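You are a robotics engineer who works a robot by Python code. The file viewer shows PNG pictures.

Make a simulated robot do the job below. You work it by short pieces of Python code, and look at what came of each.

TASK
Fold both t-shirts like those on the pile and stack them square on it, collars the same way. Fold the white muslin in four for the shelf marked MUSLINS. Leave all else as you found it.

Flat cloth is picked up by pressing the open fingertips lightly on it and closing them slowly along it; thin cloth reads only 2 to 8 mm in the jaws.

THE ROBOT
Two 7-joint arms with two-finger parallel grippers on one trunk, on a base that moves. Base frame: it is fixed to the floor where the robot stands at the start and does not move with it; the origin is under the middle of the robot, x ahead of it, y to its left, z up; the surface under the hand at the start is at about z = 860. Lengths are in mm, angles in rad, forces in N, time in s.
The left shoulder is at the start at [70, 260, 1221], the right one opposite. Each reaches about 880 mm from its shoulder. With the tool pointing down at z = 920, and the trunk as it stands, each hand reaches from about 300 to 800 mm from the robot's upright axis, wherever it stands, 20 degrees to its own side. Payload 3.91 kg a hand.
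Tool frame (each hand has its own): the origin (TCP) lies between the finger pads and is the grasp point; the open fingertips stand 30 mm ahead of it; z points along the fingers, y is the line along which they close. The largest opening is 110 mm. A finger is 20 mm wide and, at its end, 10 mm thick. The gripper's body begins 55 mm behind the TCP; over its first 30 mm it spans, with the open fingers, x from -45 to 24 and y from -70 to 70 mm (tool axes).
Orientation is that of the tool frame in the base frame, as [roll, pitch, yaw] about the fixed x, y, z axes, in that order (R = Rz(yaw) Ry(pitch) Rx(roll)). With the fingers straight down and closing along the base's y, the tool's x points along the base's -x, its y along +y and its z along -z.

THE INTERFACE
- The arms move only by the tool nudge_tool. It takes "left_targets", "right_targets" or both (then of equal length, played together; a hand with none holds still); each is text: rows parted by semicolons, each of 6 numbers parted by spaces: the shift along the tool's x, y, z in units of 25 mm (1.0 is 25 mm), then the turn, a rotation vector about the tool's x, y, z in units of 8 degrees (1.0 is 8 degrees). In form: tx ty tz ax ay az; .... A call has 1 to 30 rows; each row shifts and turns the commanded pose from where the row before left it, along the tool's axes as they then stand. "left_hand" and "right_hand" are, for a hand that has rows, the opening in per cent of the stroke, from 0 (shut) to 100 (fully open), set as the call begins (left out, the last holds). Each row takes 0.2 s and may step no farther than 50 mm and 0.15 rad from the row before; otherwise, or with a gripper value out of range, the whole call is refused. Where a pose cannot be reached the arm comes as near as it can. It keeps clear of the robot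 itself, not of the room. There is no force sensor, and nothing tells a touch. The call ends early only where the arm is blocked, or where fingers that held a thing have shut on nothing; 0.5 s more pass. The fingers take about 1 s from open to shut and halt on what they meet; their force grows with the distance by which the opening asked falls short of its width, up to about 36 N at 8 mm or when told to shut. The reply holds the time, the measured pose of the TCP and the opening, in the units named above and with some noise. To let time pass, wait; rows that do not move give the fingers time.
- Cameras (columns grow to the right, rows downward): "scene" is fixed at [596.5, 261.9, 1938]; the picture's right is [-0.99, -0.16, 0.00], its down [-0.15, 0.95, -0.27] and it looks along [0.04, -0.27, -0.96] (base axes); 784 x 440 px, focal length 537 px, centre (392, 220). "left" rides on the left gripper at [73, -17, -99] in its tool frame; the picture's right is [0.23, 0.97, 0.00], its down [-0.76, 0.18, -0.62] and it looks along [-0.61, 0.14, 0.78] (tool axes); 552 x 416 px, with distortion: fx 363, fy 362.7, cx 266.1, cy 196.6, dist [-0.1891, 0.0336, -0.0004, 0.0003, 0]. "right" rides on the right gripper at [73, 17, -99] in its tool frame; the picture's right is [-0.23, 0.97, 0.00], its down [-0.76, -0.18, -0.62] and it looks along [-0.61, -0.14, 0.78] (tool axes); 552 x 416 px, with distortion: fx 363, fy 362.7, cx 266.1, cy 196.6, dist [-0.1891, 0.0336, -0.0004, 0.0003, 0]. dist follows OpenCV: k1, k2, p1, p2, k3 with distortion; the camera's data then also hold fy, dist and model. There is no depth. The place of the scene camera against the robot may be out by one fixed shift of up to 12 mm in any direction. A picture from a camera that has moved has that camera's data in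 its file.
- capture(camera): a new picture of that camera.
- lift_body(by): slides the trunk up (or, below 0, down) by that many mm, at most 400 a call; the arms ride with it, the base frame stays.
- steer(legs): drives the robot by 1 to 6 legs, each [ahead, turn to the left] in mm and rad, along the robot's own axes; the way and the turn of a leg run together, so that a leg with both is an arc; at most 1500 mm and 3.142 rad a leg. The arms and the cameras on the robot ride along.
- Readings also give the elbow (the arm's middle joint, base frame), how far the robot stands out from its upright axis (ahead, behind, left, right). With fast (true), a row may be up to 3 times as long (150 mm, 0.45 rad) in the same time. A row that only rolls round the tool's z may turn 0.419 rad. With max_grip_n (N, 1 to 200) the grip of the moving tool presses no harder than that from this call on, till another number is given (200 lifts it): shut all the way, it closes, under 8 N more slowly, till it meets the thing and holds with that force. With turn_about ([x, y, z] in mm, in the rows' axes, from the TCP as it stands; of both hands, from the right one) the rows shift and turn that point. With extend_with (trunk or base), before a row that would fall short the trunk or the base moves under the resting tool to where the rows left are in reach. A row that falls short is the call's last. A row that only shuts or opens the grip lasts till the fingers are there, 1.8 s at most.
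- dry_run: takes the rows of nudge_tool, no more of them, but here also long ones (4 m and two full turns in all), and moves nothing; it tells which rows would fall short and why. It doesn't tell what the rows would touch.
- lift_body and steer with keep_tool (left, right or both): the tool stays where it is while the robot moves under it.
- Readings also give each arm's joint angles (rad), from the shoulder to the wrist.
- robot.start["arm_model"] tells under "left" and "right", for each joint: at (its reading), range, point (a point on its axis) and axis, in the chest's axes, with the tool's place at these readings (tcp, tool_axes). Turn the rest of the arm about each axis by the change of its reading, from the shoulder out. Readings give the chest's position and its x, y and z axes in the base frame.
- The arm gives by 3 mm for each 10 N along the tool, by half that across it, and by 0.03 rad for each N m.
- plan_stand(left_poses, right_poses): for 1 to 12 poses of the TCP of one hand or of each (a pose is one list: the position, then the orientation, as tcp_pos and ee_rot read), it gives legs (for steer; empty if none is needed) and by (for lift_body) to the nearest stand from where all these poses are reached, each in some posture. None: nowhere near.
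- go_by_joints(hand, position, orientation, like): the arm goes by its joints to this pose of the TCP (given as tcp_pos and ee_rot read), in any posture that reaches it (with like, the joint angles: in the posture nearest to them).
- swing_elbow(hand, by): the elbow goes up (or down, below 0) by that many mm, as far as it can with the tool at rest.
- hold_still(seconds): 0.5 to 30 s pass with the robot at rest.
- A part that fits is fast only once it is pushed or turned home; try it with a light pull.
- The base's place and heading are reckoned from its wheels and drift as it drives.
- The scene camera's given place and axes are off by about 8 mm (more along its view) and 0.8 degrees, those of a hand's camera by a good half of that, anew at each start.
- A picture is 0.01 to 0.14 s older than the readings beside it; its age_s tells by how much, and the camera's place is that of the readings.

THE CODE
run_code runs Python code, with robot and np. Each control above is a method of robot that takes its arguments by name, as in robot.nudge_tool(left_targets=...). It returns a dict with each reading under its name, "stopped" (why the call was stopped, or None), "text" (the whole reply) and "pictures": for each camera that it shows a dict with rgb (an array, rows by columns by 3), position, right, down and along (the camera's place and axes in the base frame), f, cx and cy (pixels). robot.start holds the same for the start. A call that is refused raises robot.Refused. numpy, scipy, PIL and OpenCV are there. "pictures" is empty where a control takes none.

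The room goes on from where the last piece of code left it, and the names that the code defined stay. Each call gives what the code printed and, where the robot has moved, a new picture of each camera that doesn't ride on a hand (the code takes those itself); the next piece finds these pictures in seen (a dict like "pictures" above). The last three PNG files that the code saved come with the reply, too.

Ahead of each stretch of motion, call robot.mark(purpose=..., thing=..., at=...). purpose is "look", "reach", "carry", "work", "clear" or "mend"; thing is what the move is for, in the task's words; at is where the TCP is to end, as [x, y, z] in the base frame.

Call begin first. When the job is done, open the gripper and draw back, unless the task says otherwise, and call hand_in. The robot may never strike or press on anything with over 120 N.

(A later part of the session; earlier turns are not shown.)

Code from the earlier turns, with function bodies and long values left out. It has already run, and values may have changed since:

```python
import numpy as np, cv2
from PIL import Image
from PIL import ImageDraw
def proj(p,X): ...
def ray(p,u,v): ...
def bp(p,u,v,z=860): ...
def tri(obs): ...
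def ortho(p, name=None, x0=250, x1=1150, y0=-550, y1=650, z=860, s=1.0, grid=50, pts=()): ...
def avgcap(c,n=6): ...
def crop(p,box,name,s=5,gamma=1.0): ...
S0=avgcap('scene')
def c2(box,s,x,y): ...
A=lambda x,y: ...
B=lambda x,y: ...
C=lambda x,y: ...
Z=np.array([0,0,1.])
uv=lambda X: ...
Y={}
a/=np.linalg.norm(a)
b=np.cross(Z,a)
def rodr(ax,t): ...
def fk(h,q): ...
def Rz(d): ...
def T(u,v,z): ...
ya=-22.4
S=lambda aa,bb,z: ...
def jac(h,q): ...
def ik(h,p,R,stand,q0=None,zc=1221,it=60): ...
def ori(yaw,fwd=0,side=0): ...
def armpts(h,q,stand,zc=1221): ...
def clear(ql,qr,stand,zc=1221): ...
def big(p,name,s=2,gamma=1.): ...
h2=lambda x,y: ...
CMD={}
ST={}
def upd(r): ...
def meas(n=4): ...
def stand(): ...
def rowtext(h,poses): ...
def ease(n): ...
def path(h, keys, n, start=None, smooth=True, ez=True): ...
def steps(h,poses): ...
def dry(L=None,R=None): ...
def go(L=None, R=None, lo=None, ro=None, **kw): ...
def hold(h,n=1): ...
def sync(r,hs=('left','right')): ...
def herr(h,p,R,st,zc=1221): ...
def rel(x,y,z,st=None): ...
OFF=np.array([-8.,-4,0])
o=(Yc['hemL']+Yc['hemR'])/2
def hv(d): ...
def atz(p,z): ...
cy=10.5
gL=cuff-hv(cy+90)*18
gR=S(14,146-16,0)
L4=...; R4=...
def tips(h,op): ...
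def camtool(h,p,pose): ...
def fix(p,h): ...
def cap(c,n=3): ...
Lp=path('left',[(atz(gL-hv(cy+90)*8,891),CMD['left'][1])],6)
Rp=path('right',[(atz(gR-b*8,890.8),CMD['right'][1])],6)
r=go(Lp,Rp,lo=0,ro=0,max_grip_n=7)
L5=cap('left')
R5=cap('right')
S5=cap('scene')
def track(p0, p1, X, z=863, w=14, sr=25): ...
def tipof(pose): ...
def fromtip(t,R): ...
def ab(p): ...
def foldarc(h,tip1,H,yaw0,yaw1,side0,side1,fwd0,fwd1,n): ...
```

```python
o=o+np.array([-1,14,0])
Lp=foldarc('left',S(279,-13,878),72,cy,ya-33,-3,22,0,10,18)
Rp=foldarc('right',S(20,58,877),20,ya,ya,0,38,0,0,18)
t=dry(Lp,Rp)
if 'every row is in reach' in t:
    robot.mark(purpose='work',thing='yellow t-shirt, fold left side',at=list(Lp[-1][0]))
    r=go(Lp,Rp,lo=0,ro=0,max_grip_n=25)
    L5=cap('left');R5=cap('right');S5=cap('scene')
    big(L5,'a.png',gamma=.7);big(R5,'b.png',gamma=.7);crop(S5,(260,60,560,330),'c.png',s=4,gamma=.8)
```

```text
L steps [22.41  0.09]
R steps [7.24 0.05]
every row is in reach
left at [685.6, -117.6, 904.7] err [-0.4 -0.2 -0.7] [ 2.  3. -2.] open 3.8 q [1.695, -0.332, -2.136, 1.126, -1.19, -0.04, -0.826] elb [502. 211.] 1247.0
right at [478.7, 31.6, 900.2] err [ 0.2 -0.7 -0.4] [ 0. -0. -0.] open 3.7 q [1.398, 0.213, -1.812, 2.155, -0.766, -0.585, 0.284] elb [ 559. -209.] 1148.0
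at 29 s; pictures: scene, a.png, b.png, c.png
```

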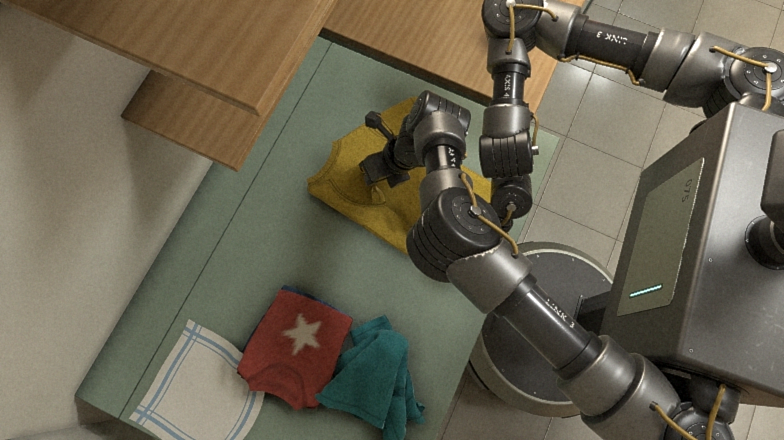

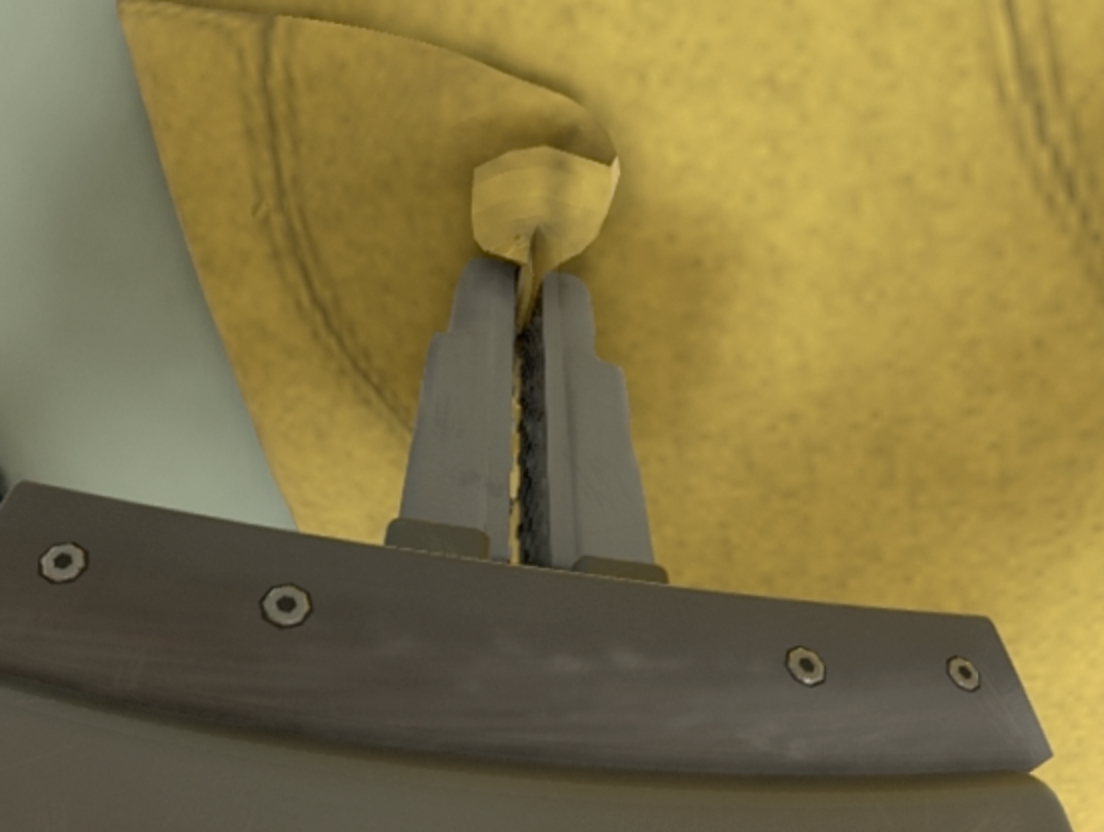

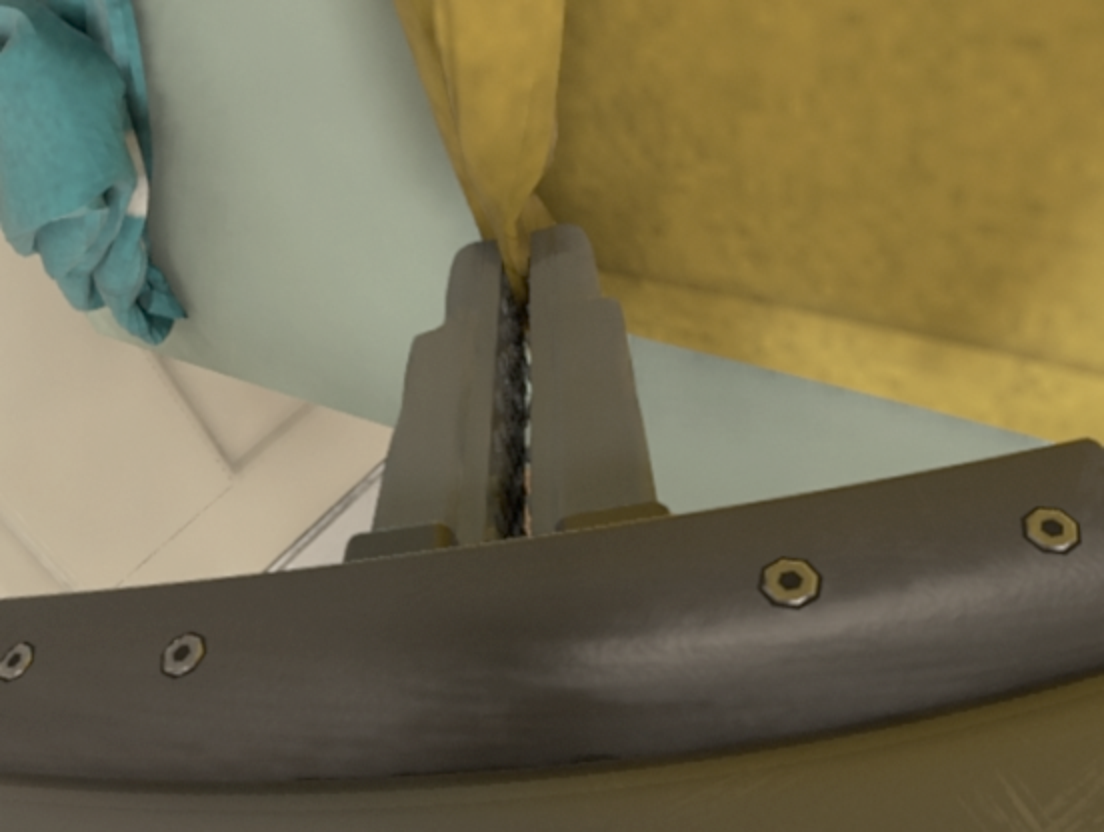

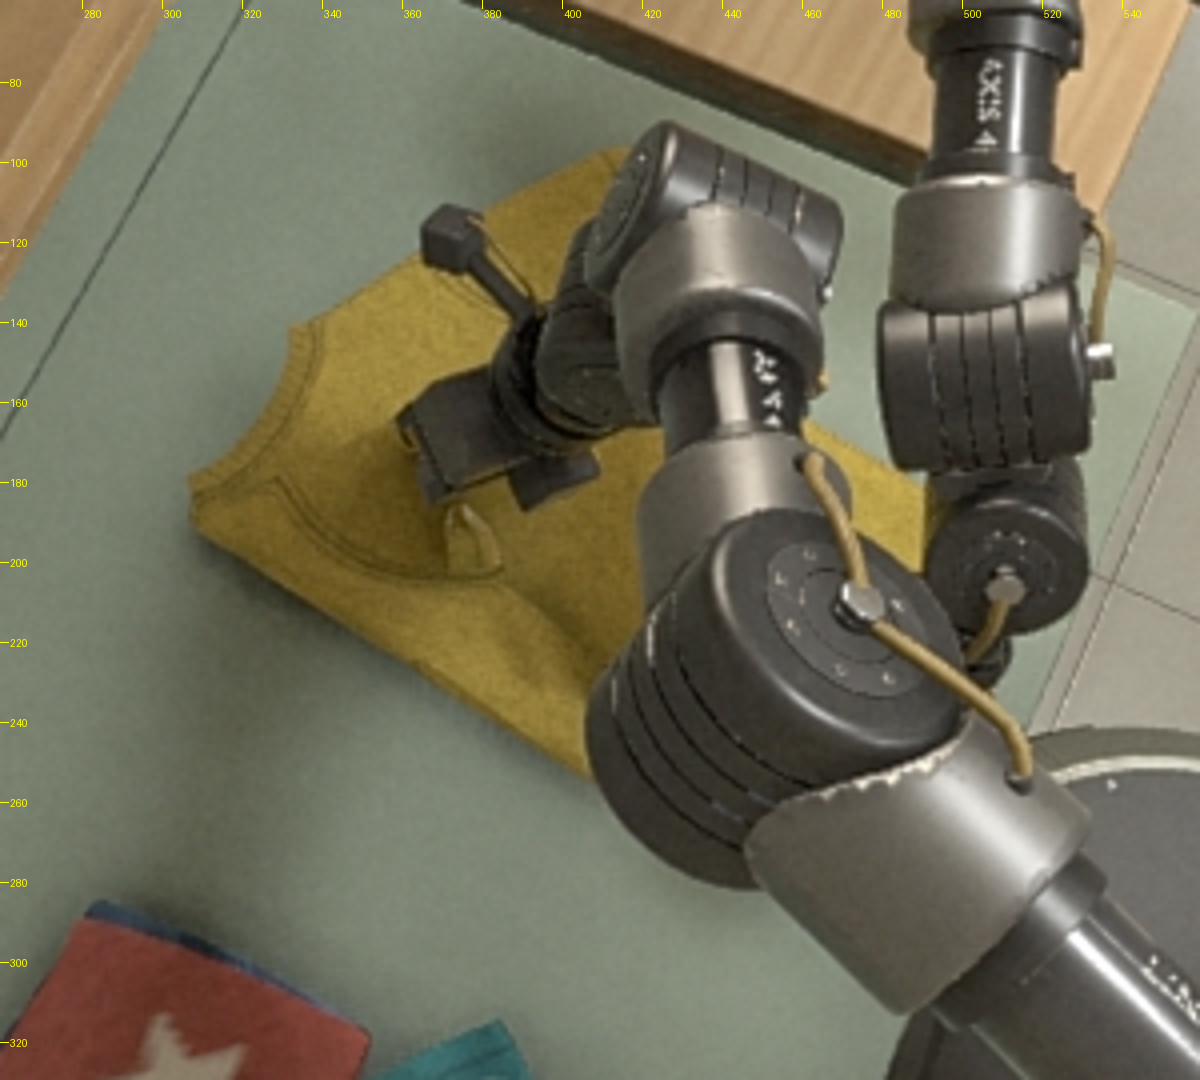

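```python
def orthof(p,name,O,ax,r0=(-60,460),r1=(-280,280),z=864,s=1.6,grid=20,gamma=.8,off=None,lines=()):
    # view in a frame with origin O and first axis ax (up in the picture); scene pictures are shifted by OFF
    bx=np.cross(Z,ax); off=(OFF if p['f']>500 else np.zeros(3)) if off is None else off
    H=int((r0[1]-r0[0])*s);W=int((r1[1]-r1[0])*s)
    aa=r0[1]-(np.arange(H)+.5)/s; bb=r1[1]-(np.arange(W)+.5)/s
    X=atz(O-off,z)+aa[:,None,None]*ax+bb[None,:,None]*bx
    q=proj(p,X).astype(np.float32); im=cv2.remap(p['rgb'],q[...,0],q[...,1],cv2.INTER_CUBIC)
    raw=im.copy()
    im=Image.fromarray((255*(im/255.)**gamma).astype(np.uint8)); d=ImageDraw.Draw(im,'RGBA')
    if grid:
        for x in range(int(np.ceil(r0[0]/grid))*grid,int(r0[1])+1,grid):
            d.line([(0,(r0[1]-x)*s),(W,(r0[1]-x)*s)],fill=(255,255,255,80 if x%100==0 else 28)); d.text((2,(r0[1]-x)*s-5),str(x),fill=(255,255,0,255))
        for y in range(int(np.ceil(r1[0]/grid))*grid,int(r1[1])+1,grid):
            d.line([((r1[1]-y)*s,0),((r1[1]-y)*s,H)],fill=(255,255,255,80 if y%100==0 else 28))
            if y%(2*grid)==0: d.text(((r1[1]-y)*s-8,2),str(y),fill=(255,255,0,255))
    for ln in lines: d.line([((r1[1]-y)*s,(r0[1]-x)*s) for x,y in ln],fill=(255,0,255,200))
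    if name: im.save(name)
    return raw
orthof(S5,'a.png',o,a,z=866); orthof(R5,'b.png',o,a,r0=(-40,160),r1=(-100,160),z=866,s=3);orthof(L5,'c.png',o,a,r0=(180,420),r1=(-160,160),z=866,s=3);
```

```text
at 29 s; pictures: a.png, b.png, c.png
```

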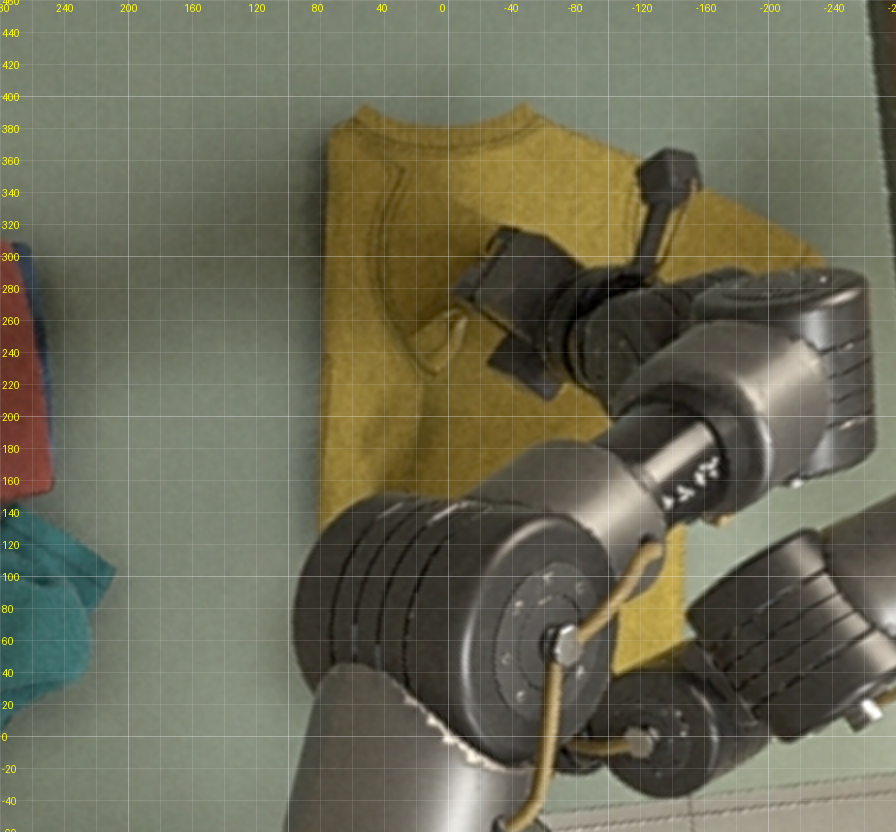

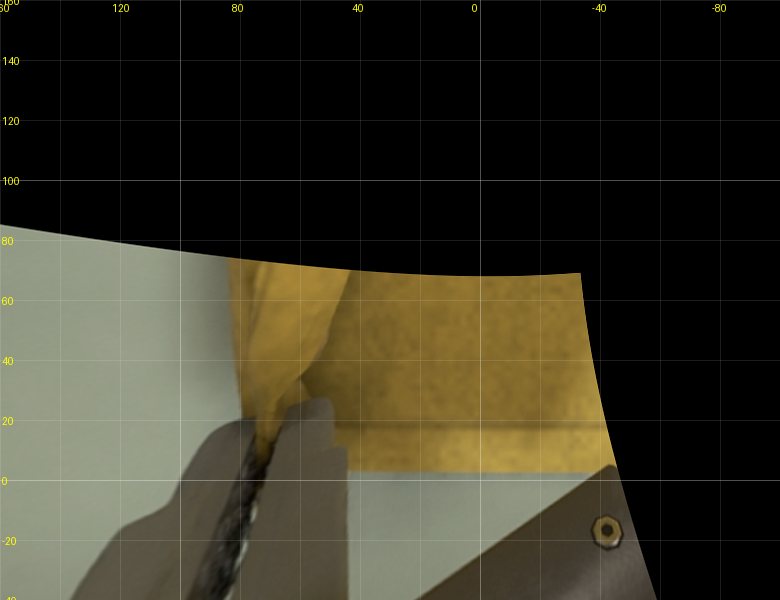

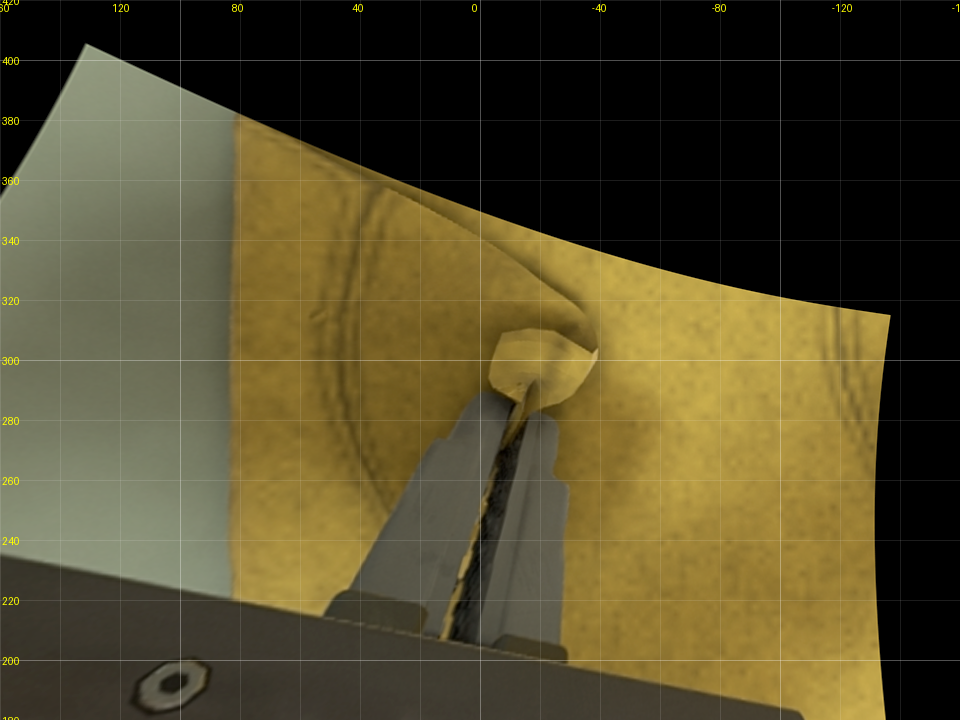

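```python
robot.mark(purpose='clear',thing='yellow t-shirt, left side',at=list(S(250,-90,960)))
Rl=CMD['left'][1];Rr=CMD['right'][1]
Lp=path('left',[(*fromtip(S(278,-15,881),Rl),2),(*fromtip(S(262,-52,885),Rl),5.5),(*fromtip(S(240,-75,945),Rl),10)],10,ez=False)
Rp=path('right',[(*fromtip(S(20,56,881),Rr),2),(*fromtip(S(20,18,884),Rr),5.5),(*fromtip(S(25,-40,940),Rr),10)],10,ez=False)
t=dry(Lp,Rp)
if 'every row is in reach' in t:
    r=go(Lp,Rp,lo=28,ro=24)
    L5=cap('left');R5=cap('right');S5=cap('scene')
    big(L5,'a.png',gamma=.7);big(R5,'b.png',gamma=.7);orthof(S5,'c.png',o,a,z=866)
```

```text
L steps [20.28  0.  ]
R steps [22.94  0.  ]
every row is in reach
left at [625.7, -160.4, 972.6] err [-0.6 -0.6  0.2] [ 0.  2. -2.] open 27.8 q [1.765, -0.408, -1.901, 1.159, -1.422, -0.065, -0.754] elb [488. 180.] 1276.0
right at [445.3, -61.2, 964.2] err [-0.5 -1.   0.6] [ 1. -2. -0.] open 23.8 q [1.574, 0.473, -1.801, 2.461, -0.808, -0.508, 0.396] elb [ 548. -305.] 1215.0
at 32 s; pictures: scene, a.png, b.png, c.png
```

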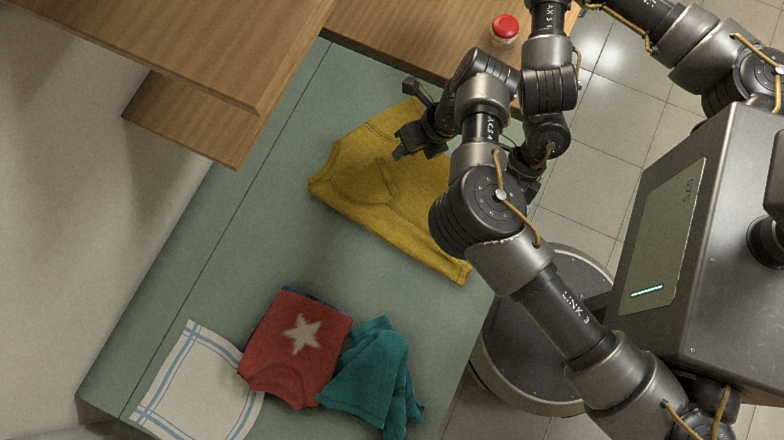

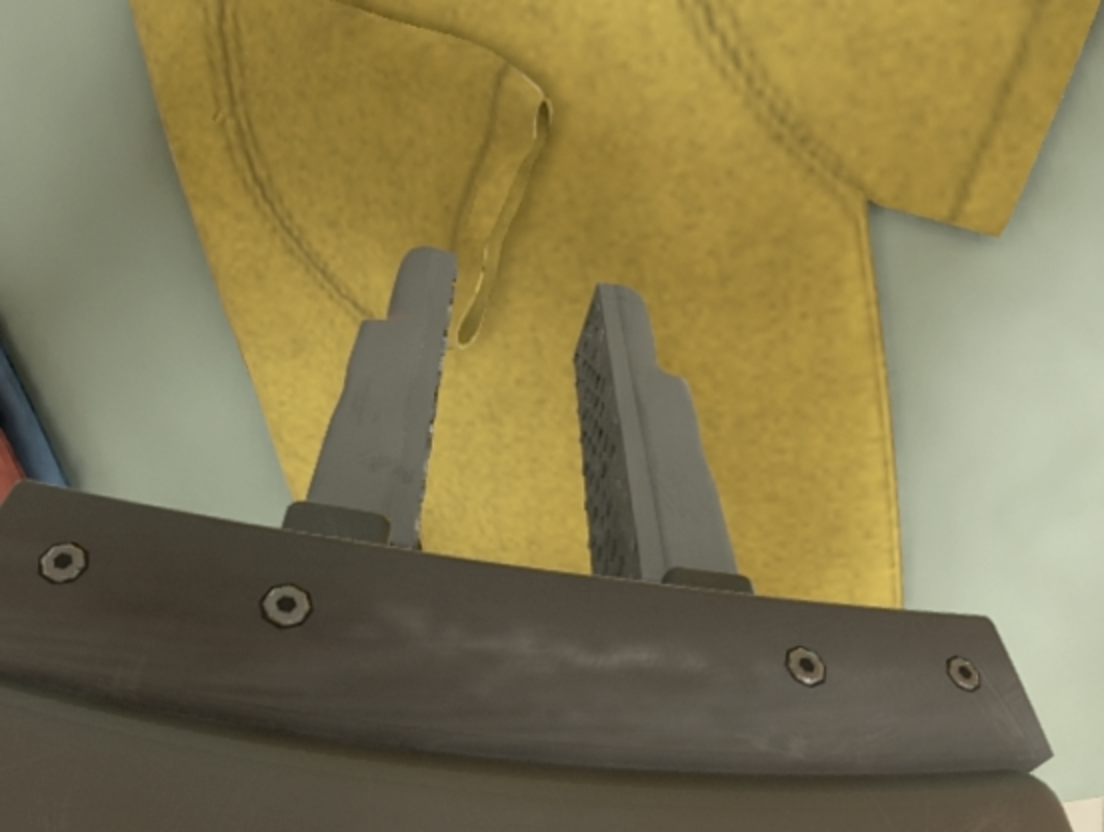

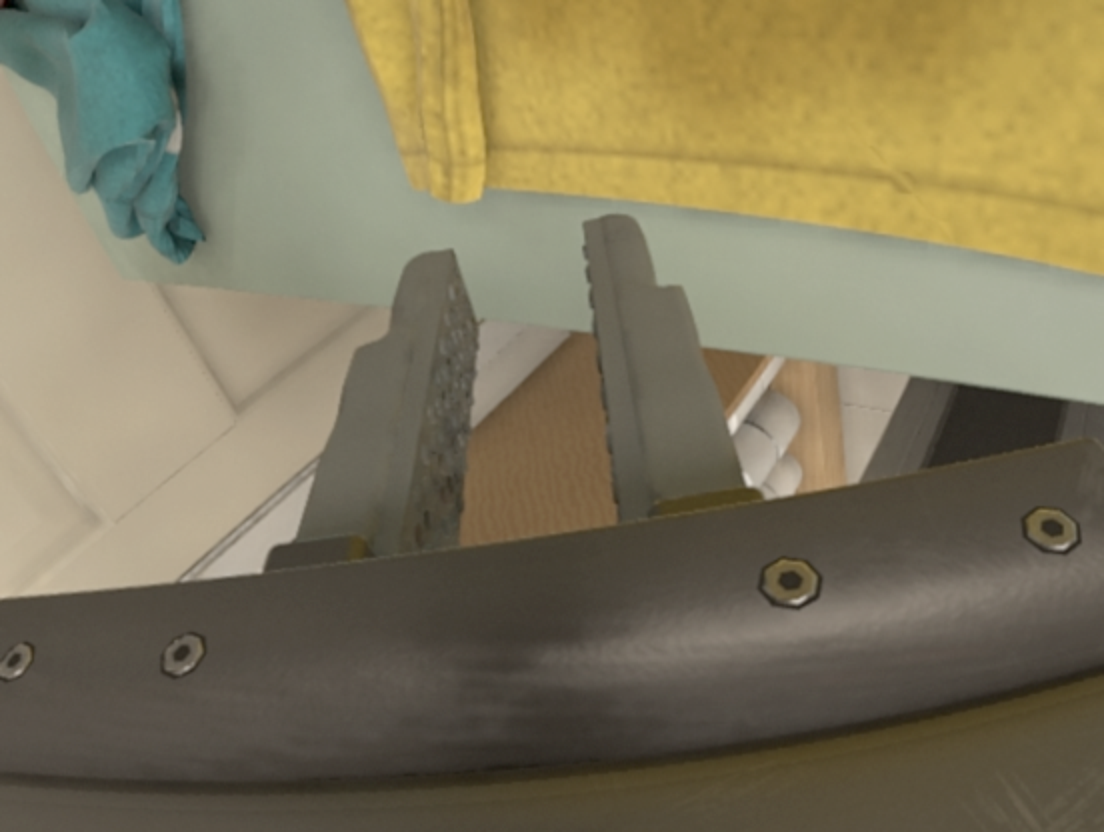

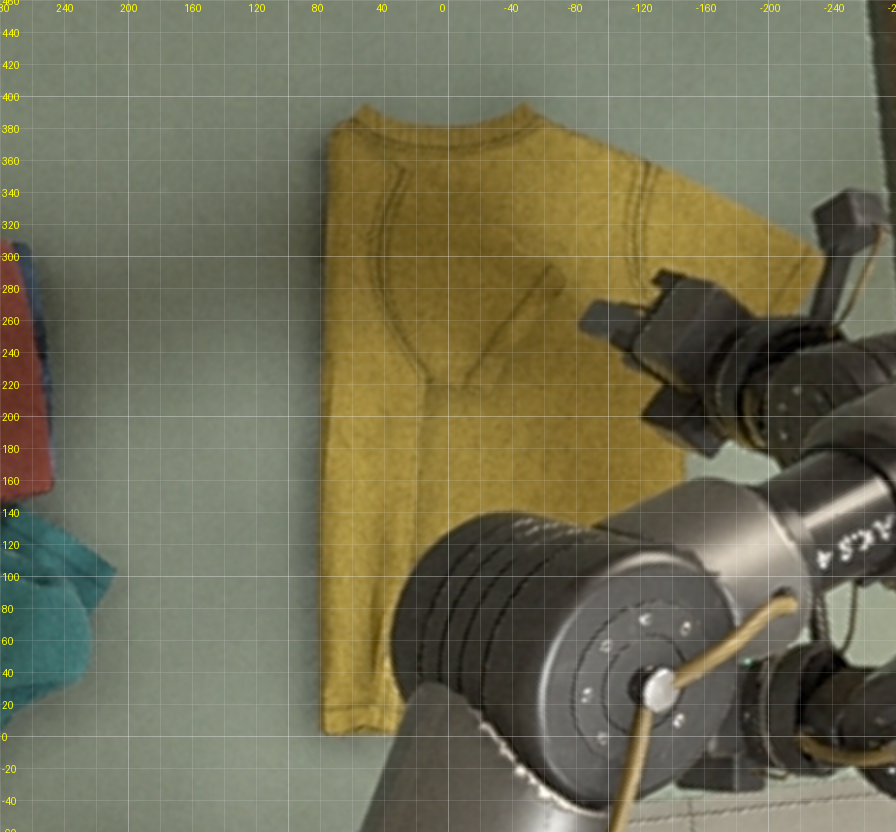

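```python
crop(R5,(150,0,300,120),'a.png',s=7,gamma=.9); orthof(R5,'b.png',o,a,r0=(-40,140),r1=(-160,120),z=868,s=3.5);orthof(L5,'c.png',o,a,r0=(40,400),r1=(-260,120),z=865,s=2.5);
```

```text
at 32 s; pictures: a.png, b.png, c.png
```

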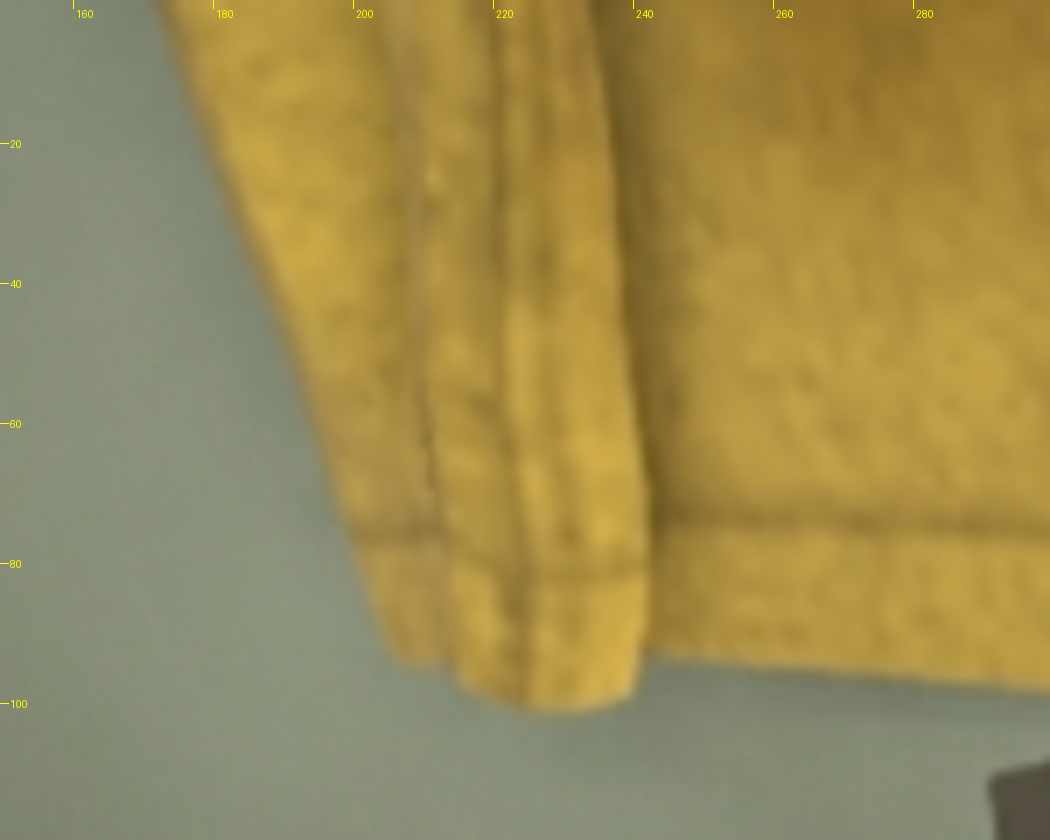

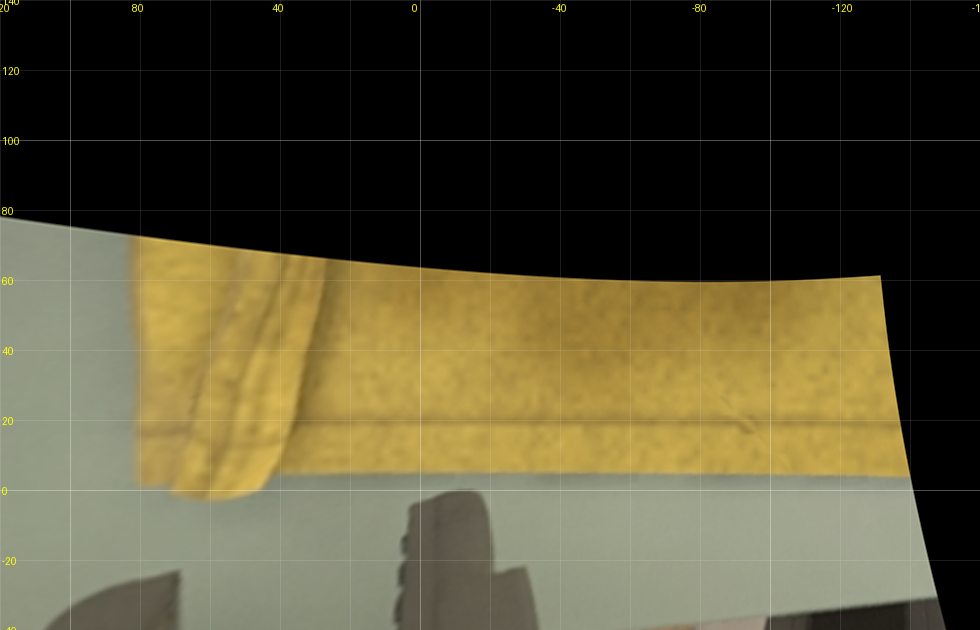

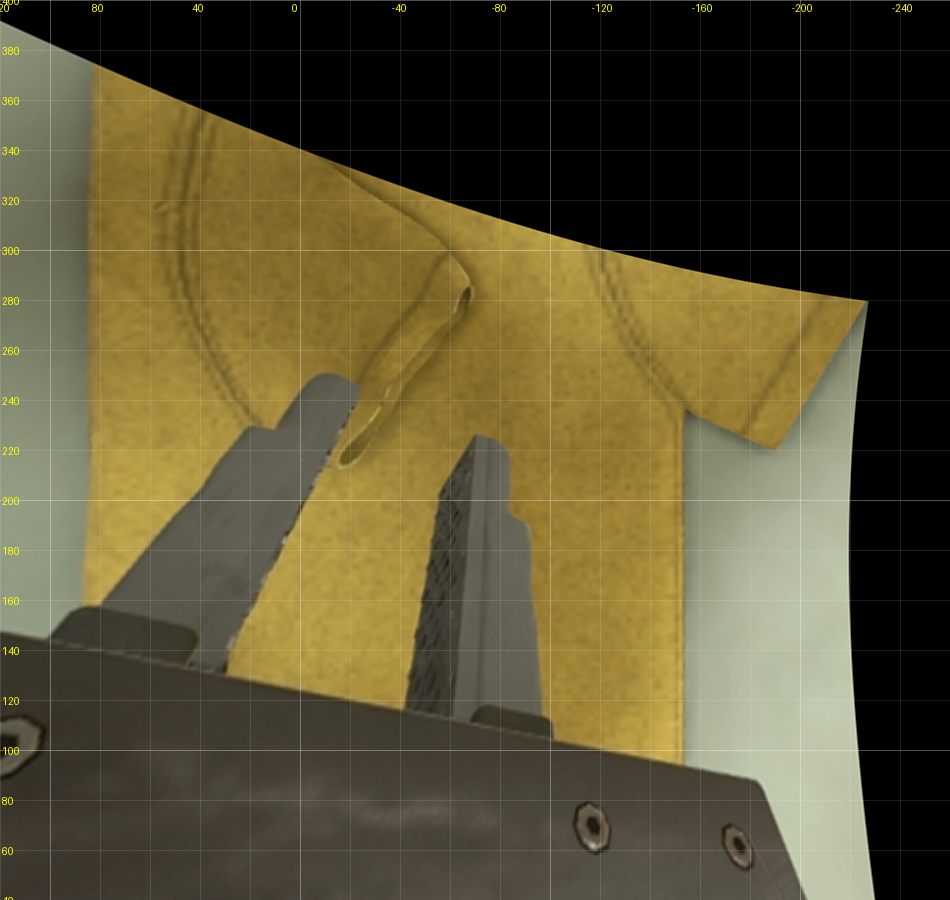

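```python
def simclear(Lp,Rp,zc=None):
    zc=ST['chest position'][2] if zc is None else zc
    ql=np.array(ST['left_joint angles']);qr=np.array(ST['right_joint angles']); st=stand(); out=[]; n=len(Lp or Rp)
    for i in range(n):
        el=er=0
        if Lp: ql,el=ik('left',*Lp[i],st,ql,zc)
        if Rp: qr,er=ik('right',*Rp[i],st,qr,zc)
        out.append((round(clear(ql,qr,st,zc)),round(el),round(er)))
    print('clear',min(x[0] for x in out),'at',np.argmin([x[0] for x in out]),'ikerr',max(x[1] for x in out),max(x[2] for x in out))
    return out
cy=ya-31; cuff=S(265,-217,0); gR=cuff+hv(cy+90)*18
Lp=path('left',[(*fromtip(S(170,60,950),ori(ya-15,5,-5)),5),(*fromtip(S(30,58,925),ori(ya,0,-22)),10),(*fromtip(S(22,50,900),ori(ya,0,-22)),12)],20)
Rp=path('right',[(*fromtip(S(70,-170,960),ori(ya-10,0,18)),5),(*fromtip(atz(gR,925),ori(cy,0,3)),10),(atz(gR,925),ori(cy,0,3),12)],20)
simclear(Lp,Rp); t=dry(Lp,Rp)
if 'every row is in reach' in t:
    robot.mark(purpose='reach',thing='yellow t-shirt, right sleeve and hem',at=list(atz(gR,891)))
    r=go(Lp,Rp,lo=34,ro=40)
    L5=cap('left');R5=cap('right');S5=cap('scene')
    big(L5,'a.png',gamma=.7);big(R5,'b.png',gamma=.7)
```

```text
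clear 22 at 0 ikerr 0 5
L steps [28.15  0.08]
R steps [44.2   0.07]
every row is in reach
left at [487.8, 51.7, 927.7] err [-0.9  0.1 -0.1] [-2. -1.  4.] open 33.8 q [1.583, 0.489, -1.789, 2.267, -1.012, -0.115, -0.056] elb [476. 509.] 1218.0
right at [622.5, -288.1, 924.6] err [ 0.7 -0.6 -0.4] [ 0. -0.  0.] open 39.7 q [1.829, 0.436, -2.175, 1.639, -1.014, 0.183, 0.368] elb [ 543. -298.] 1294.0
at 36 s; pictures: scene, a.png, b.png
```

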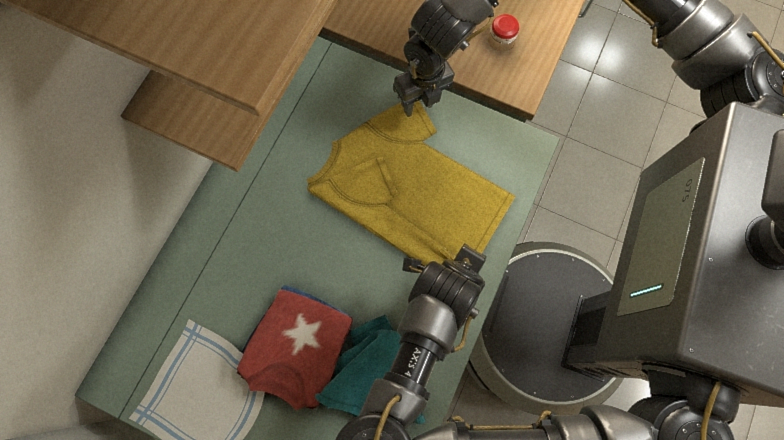

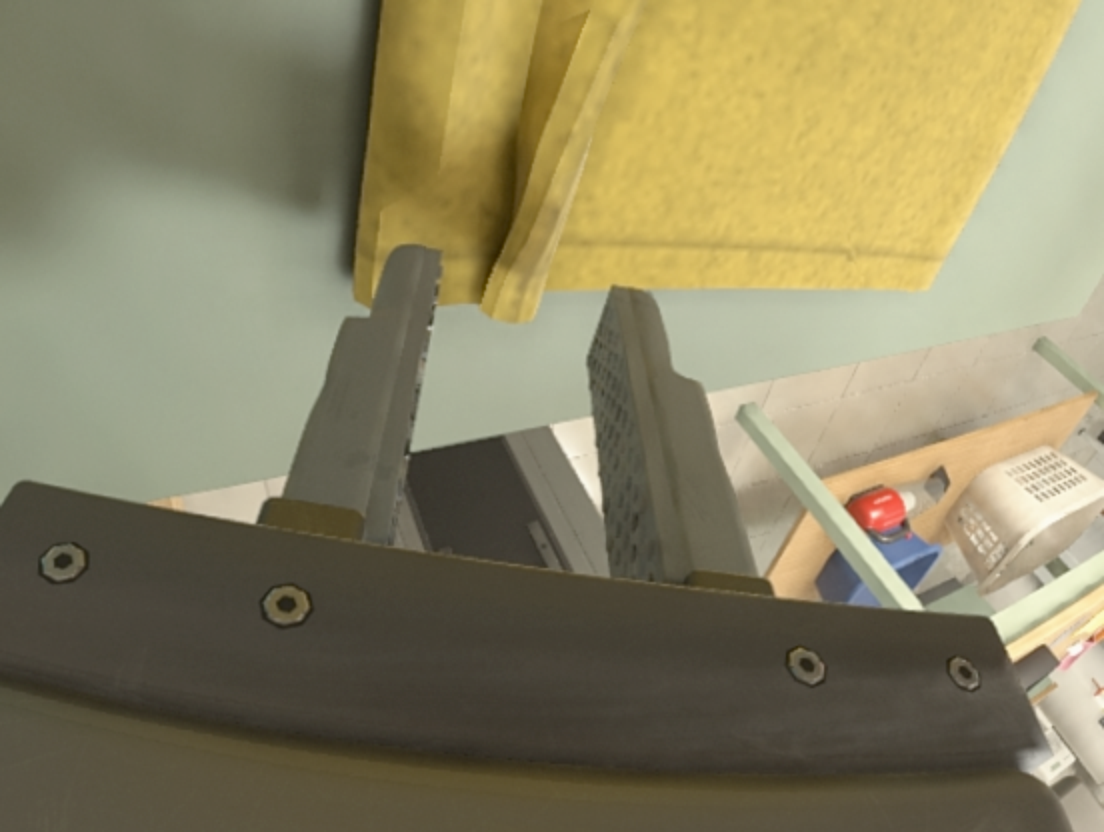

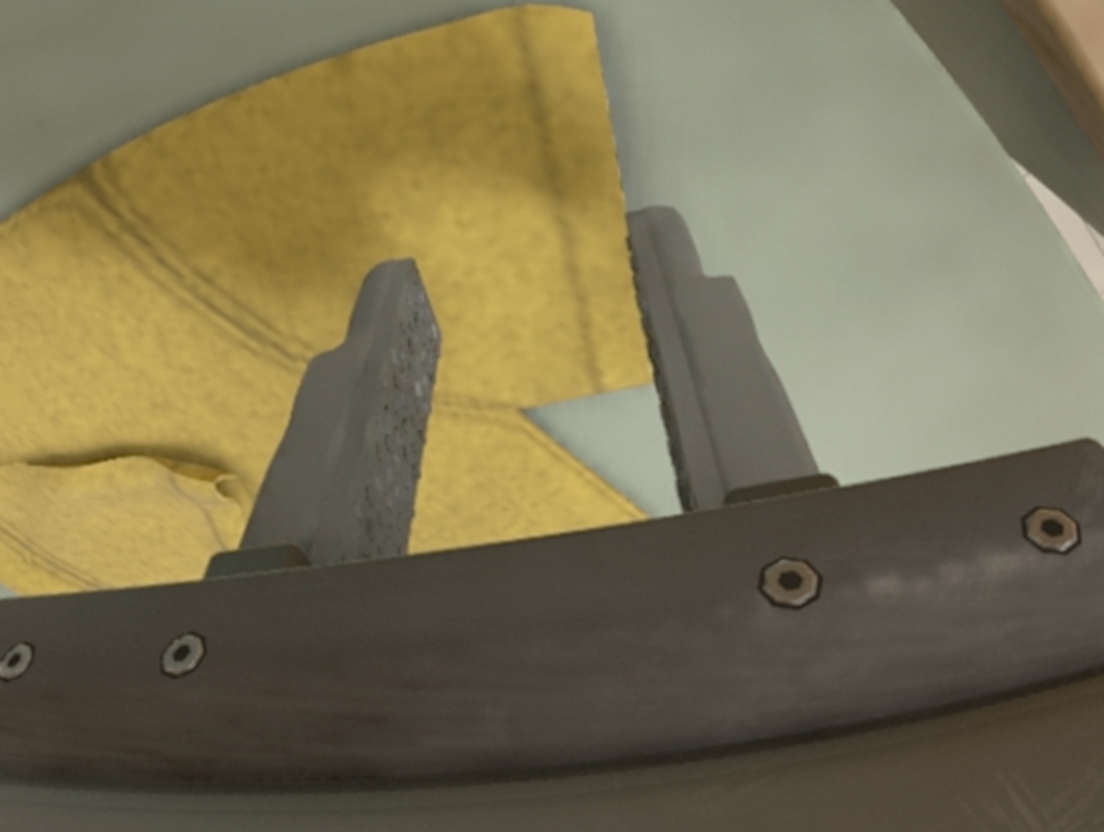

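```python
c1=bp(R5,*h2(594,14),866);c2_=bp(R5,*h2(652,384),866); hr=bp(L5,*h2(928,291),862)
print(ab(c1),ab(c2_),ab(hr), 'edge dist',np.cross((c2_-c1)[:2]/np.linalg.norm((c2_-c1)[:2]),(tipof(CMD['right'])-c1)[:2]))
Rb_=ori(ya,0,-22)
gL=S(16,-146+14,0)
Lp=path('left',[(*fromtip(S(20,48,881.5),Rb_),3),(*fromtip(S(20,-15,880.5),Rb_),9),(*fromtip(S(18,-60,895),ori(ya,0,-12)),12),(atz(gL,918),ori(ya),17)],18)
simclear(Lp,None); t=dry(Lp)
if 'every row is in reach' in t:
    robot.mark(purpose='work',thing='yellow t-shirt, smooth the folded hem',at=list(Lp[-1][0]))
    r=go(Lp)
    L5=cap('left');S5=cap('scene')
    big(L5,'a.png',gamma=.7);orthof(S5,'c.png',o,a,z=866)
```

```text
[ 300.3 -240.4  866. ] [ 219.7 -189.8  866. ] [   1.8 -153.1  862. ] edge dist -20.57301695153249
clear 130 at 17 ikerr 0 0
L steps [22.2   0.07]
every row is in reach
left at [408.5, -124.9, 918.0] err [-1.  -0.1  0. ] [-3. -3.  4.] open 33.8 q [1.716, -0.351, -1.84, 1.815, -1.229, 0.052, 0.382] elb [497. 200.] 1261.0
at 40 s; pictures: scene, a.png, c.png
```

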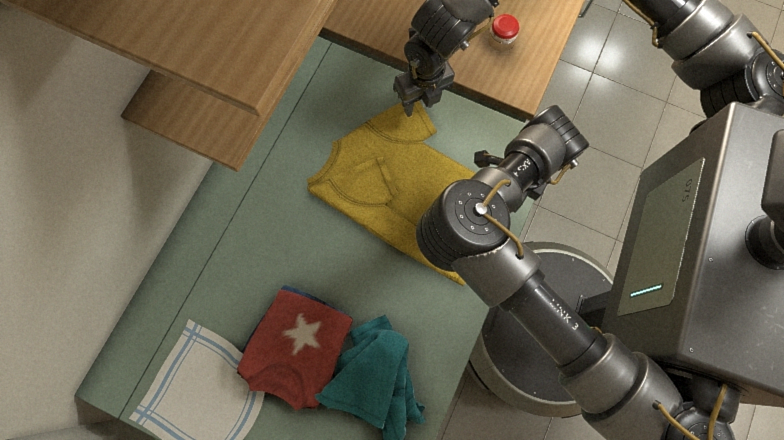

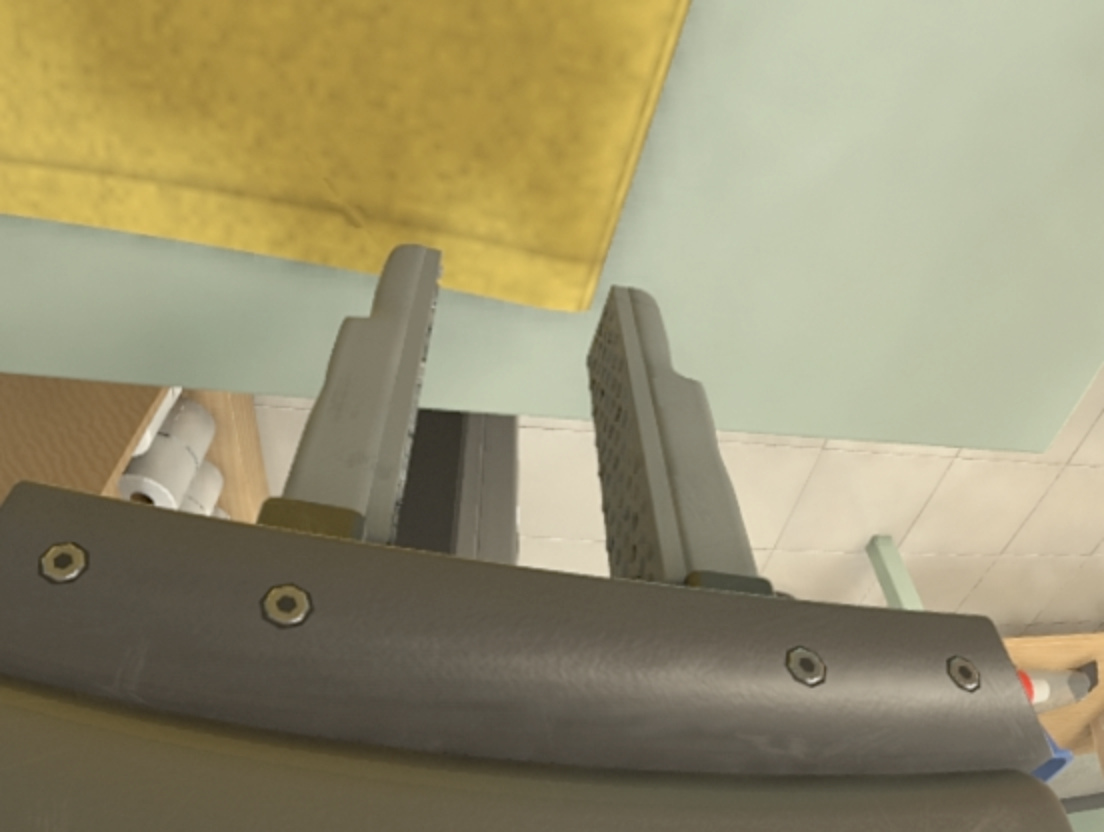

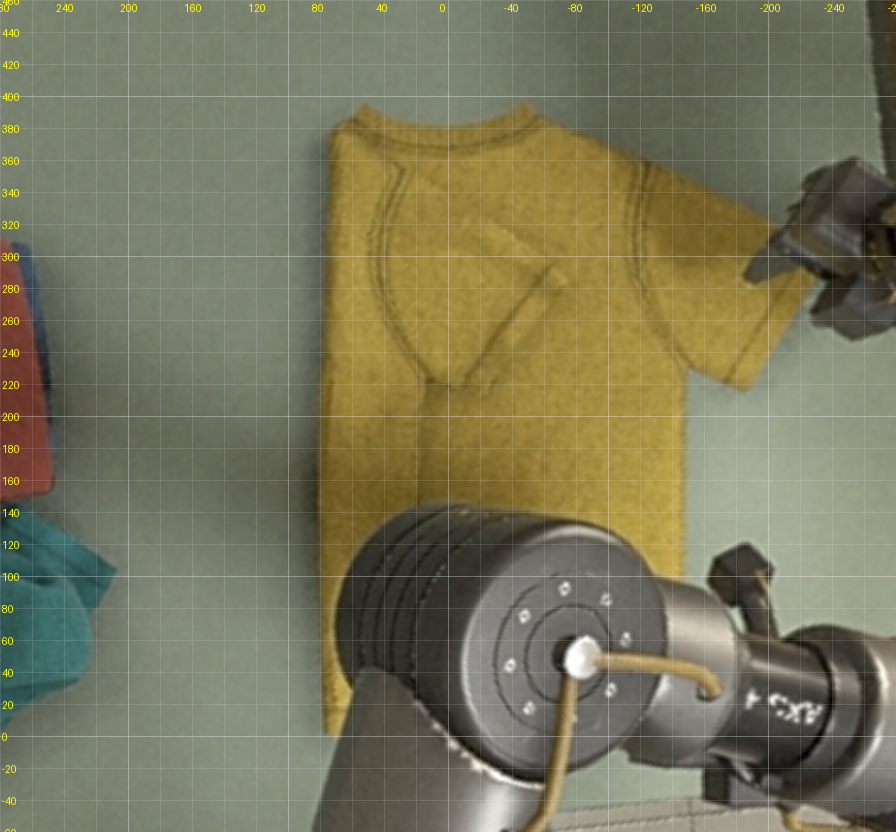

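```python
hr=bp(L5,*h2(589,311),862); print(ab(hr))
gL=atz(hr,0)+a*14+b*13.5
gR=atz(CMD['right'][0],0)-hv(cy+90)*2.5
robot.mark(purpose='work',thing='yellow t-shirt, pinch right sleeve and hem corner',at=list(atz(gR,891)))
Lp=path('left',[(atz(gL,903),ori(ya)),(atz(gL,890.3),ori(ya))],6); Rp=path('right',[(atz(gR,903),CMD['right'][1]),(atz(gR,890.6),CMD['right'][1])],6)
t=dry(Lp,Rp)
if 'every row is in reach' in t:
    r=go(Lp,Rp)
    L6=cap('left');R6=cap('right')
    Lp=path('left',[(atz(gL+b*9,890.8),CMD['left'][1])],12,ez=False); Rp=path('right',[(atz(gR+hv(cy+90)*11,891),CMD['right'][1])],12,ez=False)
    t0=r['t']; r=go(Lp,Rp,lo=0,ro=0,max_grip_n=7); print(r['t']-t0)
    L5=cap('left');R5=cap('right');S5=cap('scene')
    Image.fromarray(np.vstack([np.hstack([L6['rgb'],R6['rgb']]),np.hstack([L5['rgb'],R5['rgb']])])).save('a.png');orthof(S5,'c.png',o,a,z=866)
```

```text
[   2.7 -153.6  862. ]
L steps [6. 0.]
R steps [7.16 0.  ]
every row is in reach
left at [405.7, -132.7, 892.4] err [-1.4 -0.2  2.1] [-2. -4.  2.] open 33.8 q [1.662, -0.384, -1.888, 1.754, -1.21, 0.017, 0.353] elb [495. 189.] 1241.0
right at [620.3, -289.4, 891.5] err [ 0.5 -0.4  0.9] [ 1. -2.  0.] open 39.6 q [1.765, 0.435, -2.185, 1.613, -0.983, 0.136, 0.351] elb [ 547. -295.] 1270.0
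left at [408.8, -125.4, 892.6] err [-1.7 -1.2  1.8] [-1. -2. -3.] open 3.7 q [1.663, -0.363, -1.888, 1.777, -1.211, 0.014, 0.349] elb [498. 196.] 1241.0
right at [628.1, -283.6, 892.1] err [-0.5 -1.2  1.1] [ 1. -2.  0.] open 4.9 q [1.758, 0.41, -2.176, 1.578, -0.988, 0.152, 0.344] elb [ 550. -287.] 1269.0
5.399999999999999
at 48 s; pictures: scene, a.png, c.png
```

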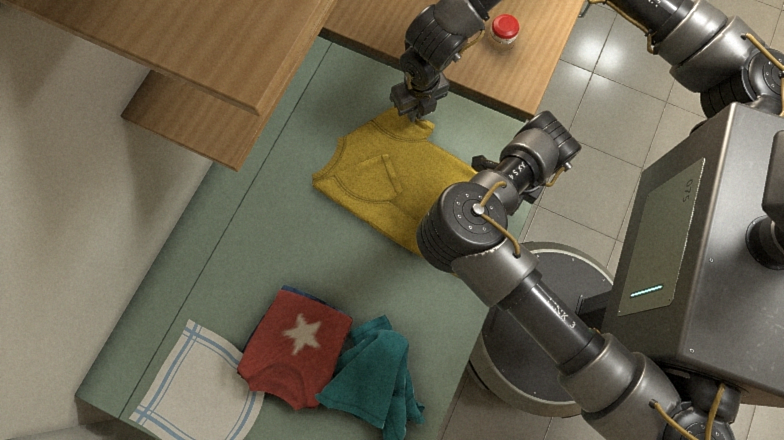

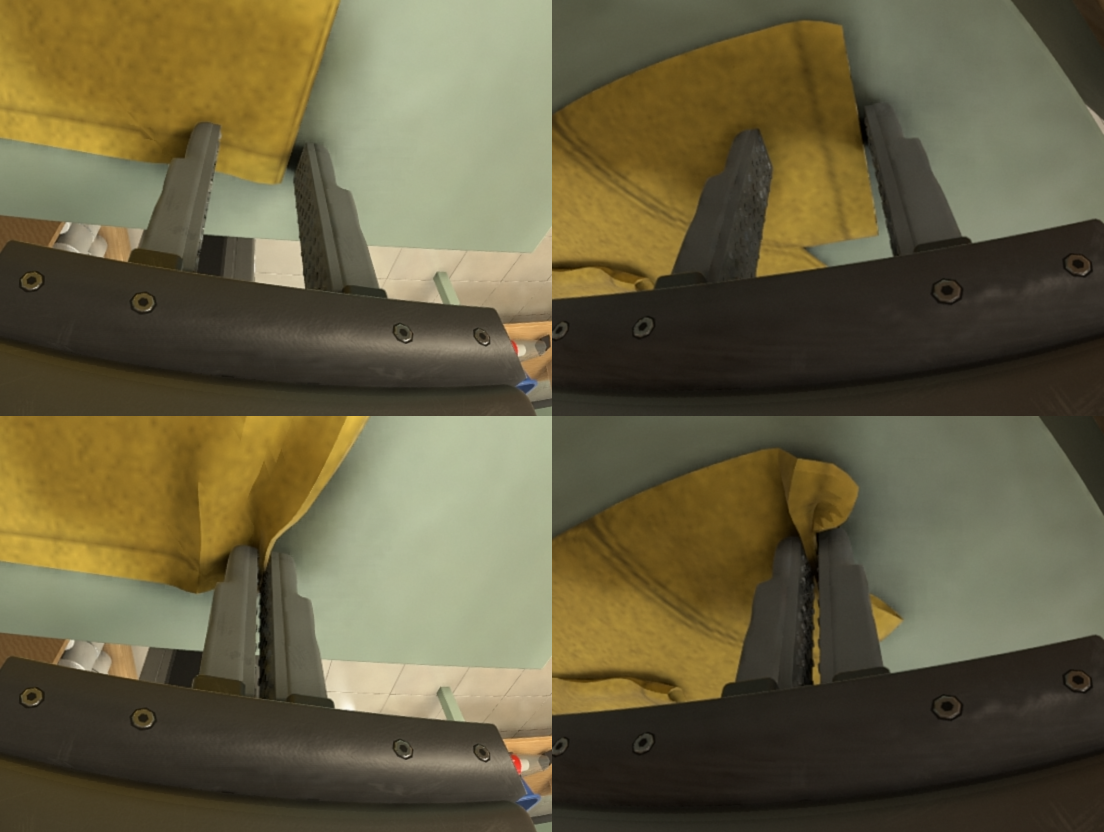

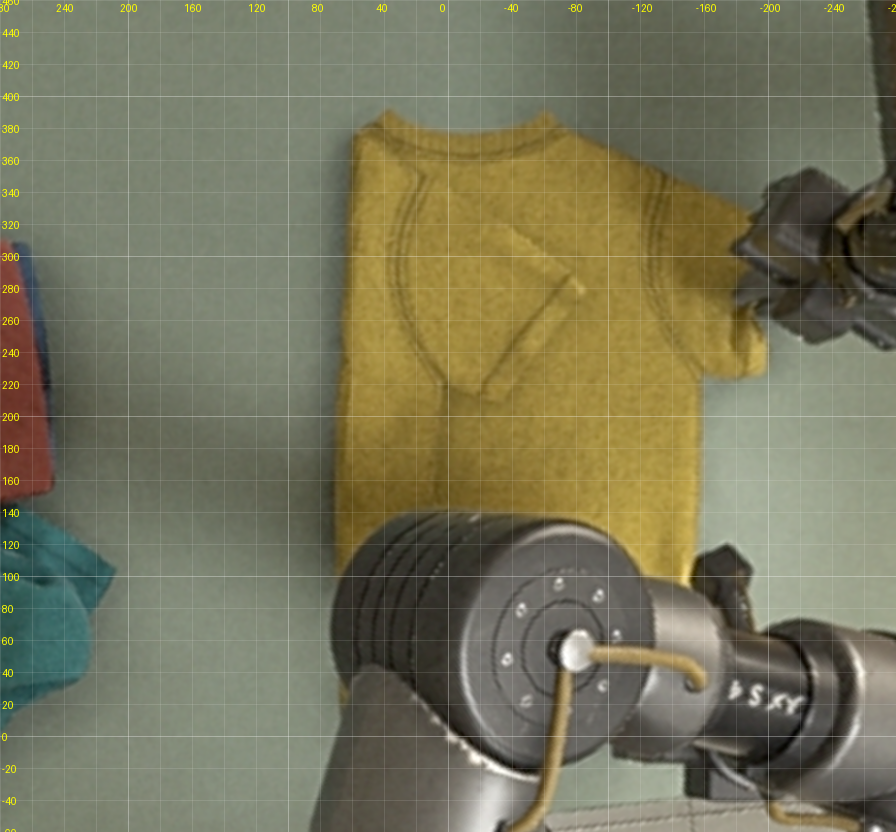

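```python
o=o-4*a-12*b
tl,tr=ab(tipof(CMD['left'])),ab(tipof(CMD['right'])); print(tl,tr)
Lp=foldarc('left',S(tl[0],-52,877),22,ya,ya,0,-32,0,0,18)
Rp=foldarc('right',S(tr[0],-168-tr[1],882),72,cy,ya+31,3,-22,0,10,18)
simclear(Lp,Rp); t=dry(Lp,Rp)
if 'every row is in reach' in t:
    robot.mark(purpose='work',thing='yellow t-shirt, fold right side',at=list(Rp[-1][0]))
    r=go(Lp,Rp,lo=0,ro=0,max_grip_n=25)
    L5=cap('left');R5=cap('right');S5=cap('scene')
    orthof(S5,'a.png',o,a,z=866); orthof(L5,'b.png',o,a,r0=(-40,160),r1=(-160,100),z=866,s=3);orthof(R5,'c.png',o,a,r0=(180,420),r1=(-160,160),z=868,s=3);
```

```text
[  20.7 -119.1  860.8] [ 283.5 -180.9  861. ]
clear 27 at 17 ikerr 0 0
L steps [8.76 0.04]
R steps [22.44  0.08]
every row is in reach
left at [441.6, -46.4, 901.7] err [-0.5  1.1 -0.7] [ 4. -4. -2.] open 3.2 q [1.45, 0.286, -1.803, 2.162, -0.841, -0.257, -0.054] elb [502. 437.] 1170.0
right at [697.6, -91.7, 909.7] err [0.3 0.2 0.3] [1. 4. 4.] open 3.8 q [1.744, -0.325, -2.288, 1.108, -1.211, 0.161, -0.436] elb [523. -18.] 1262.0
at 52 s; pictures: scene, a.png, b.png, c.png
```

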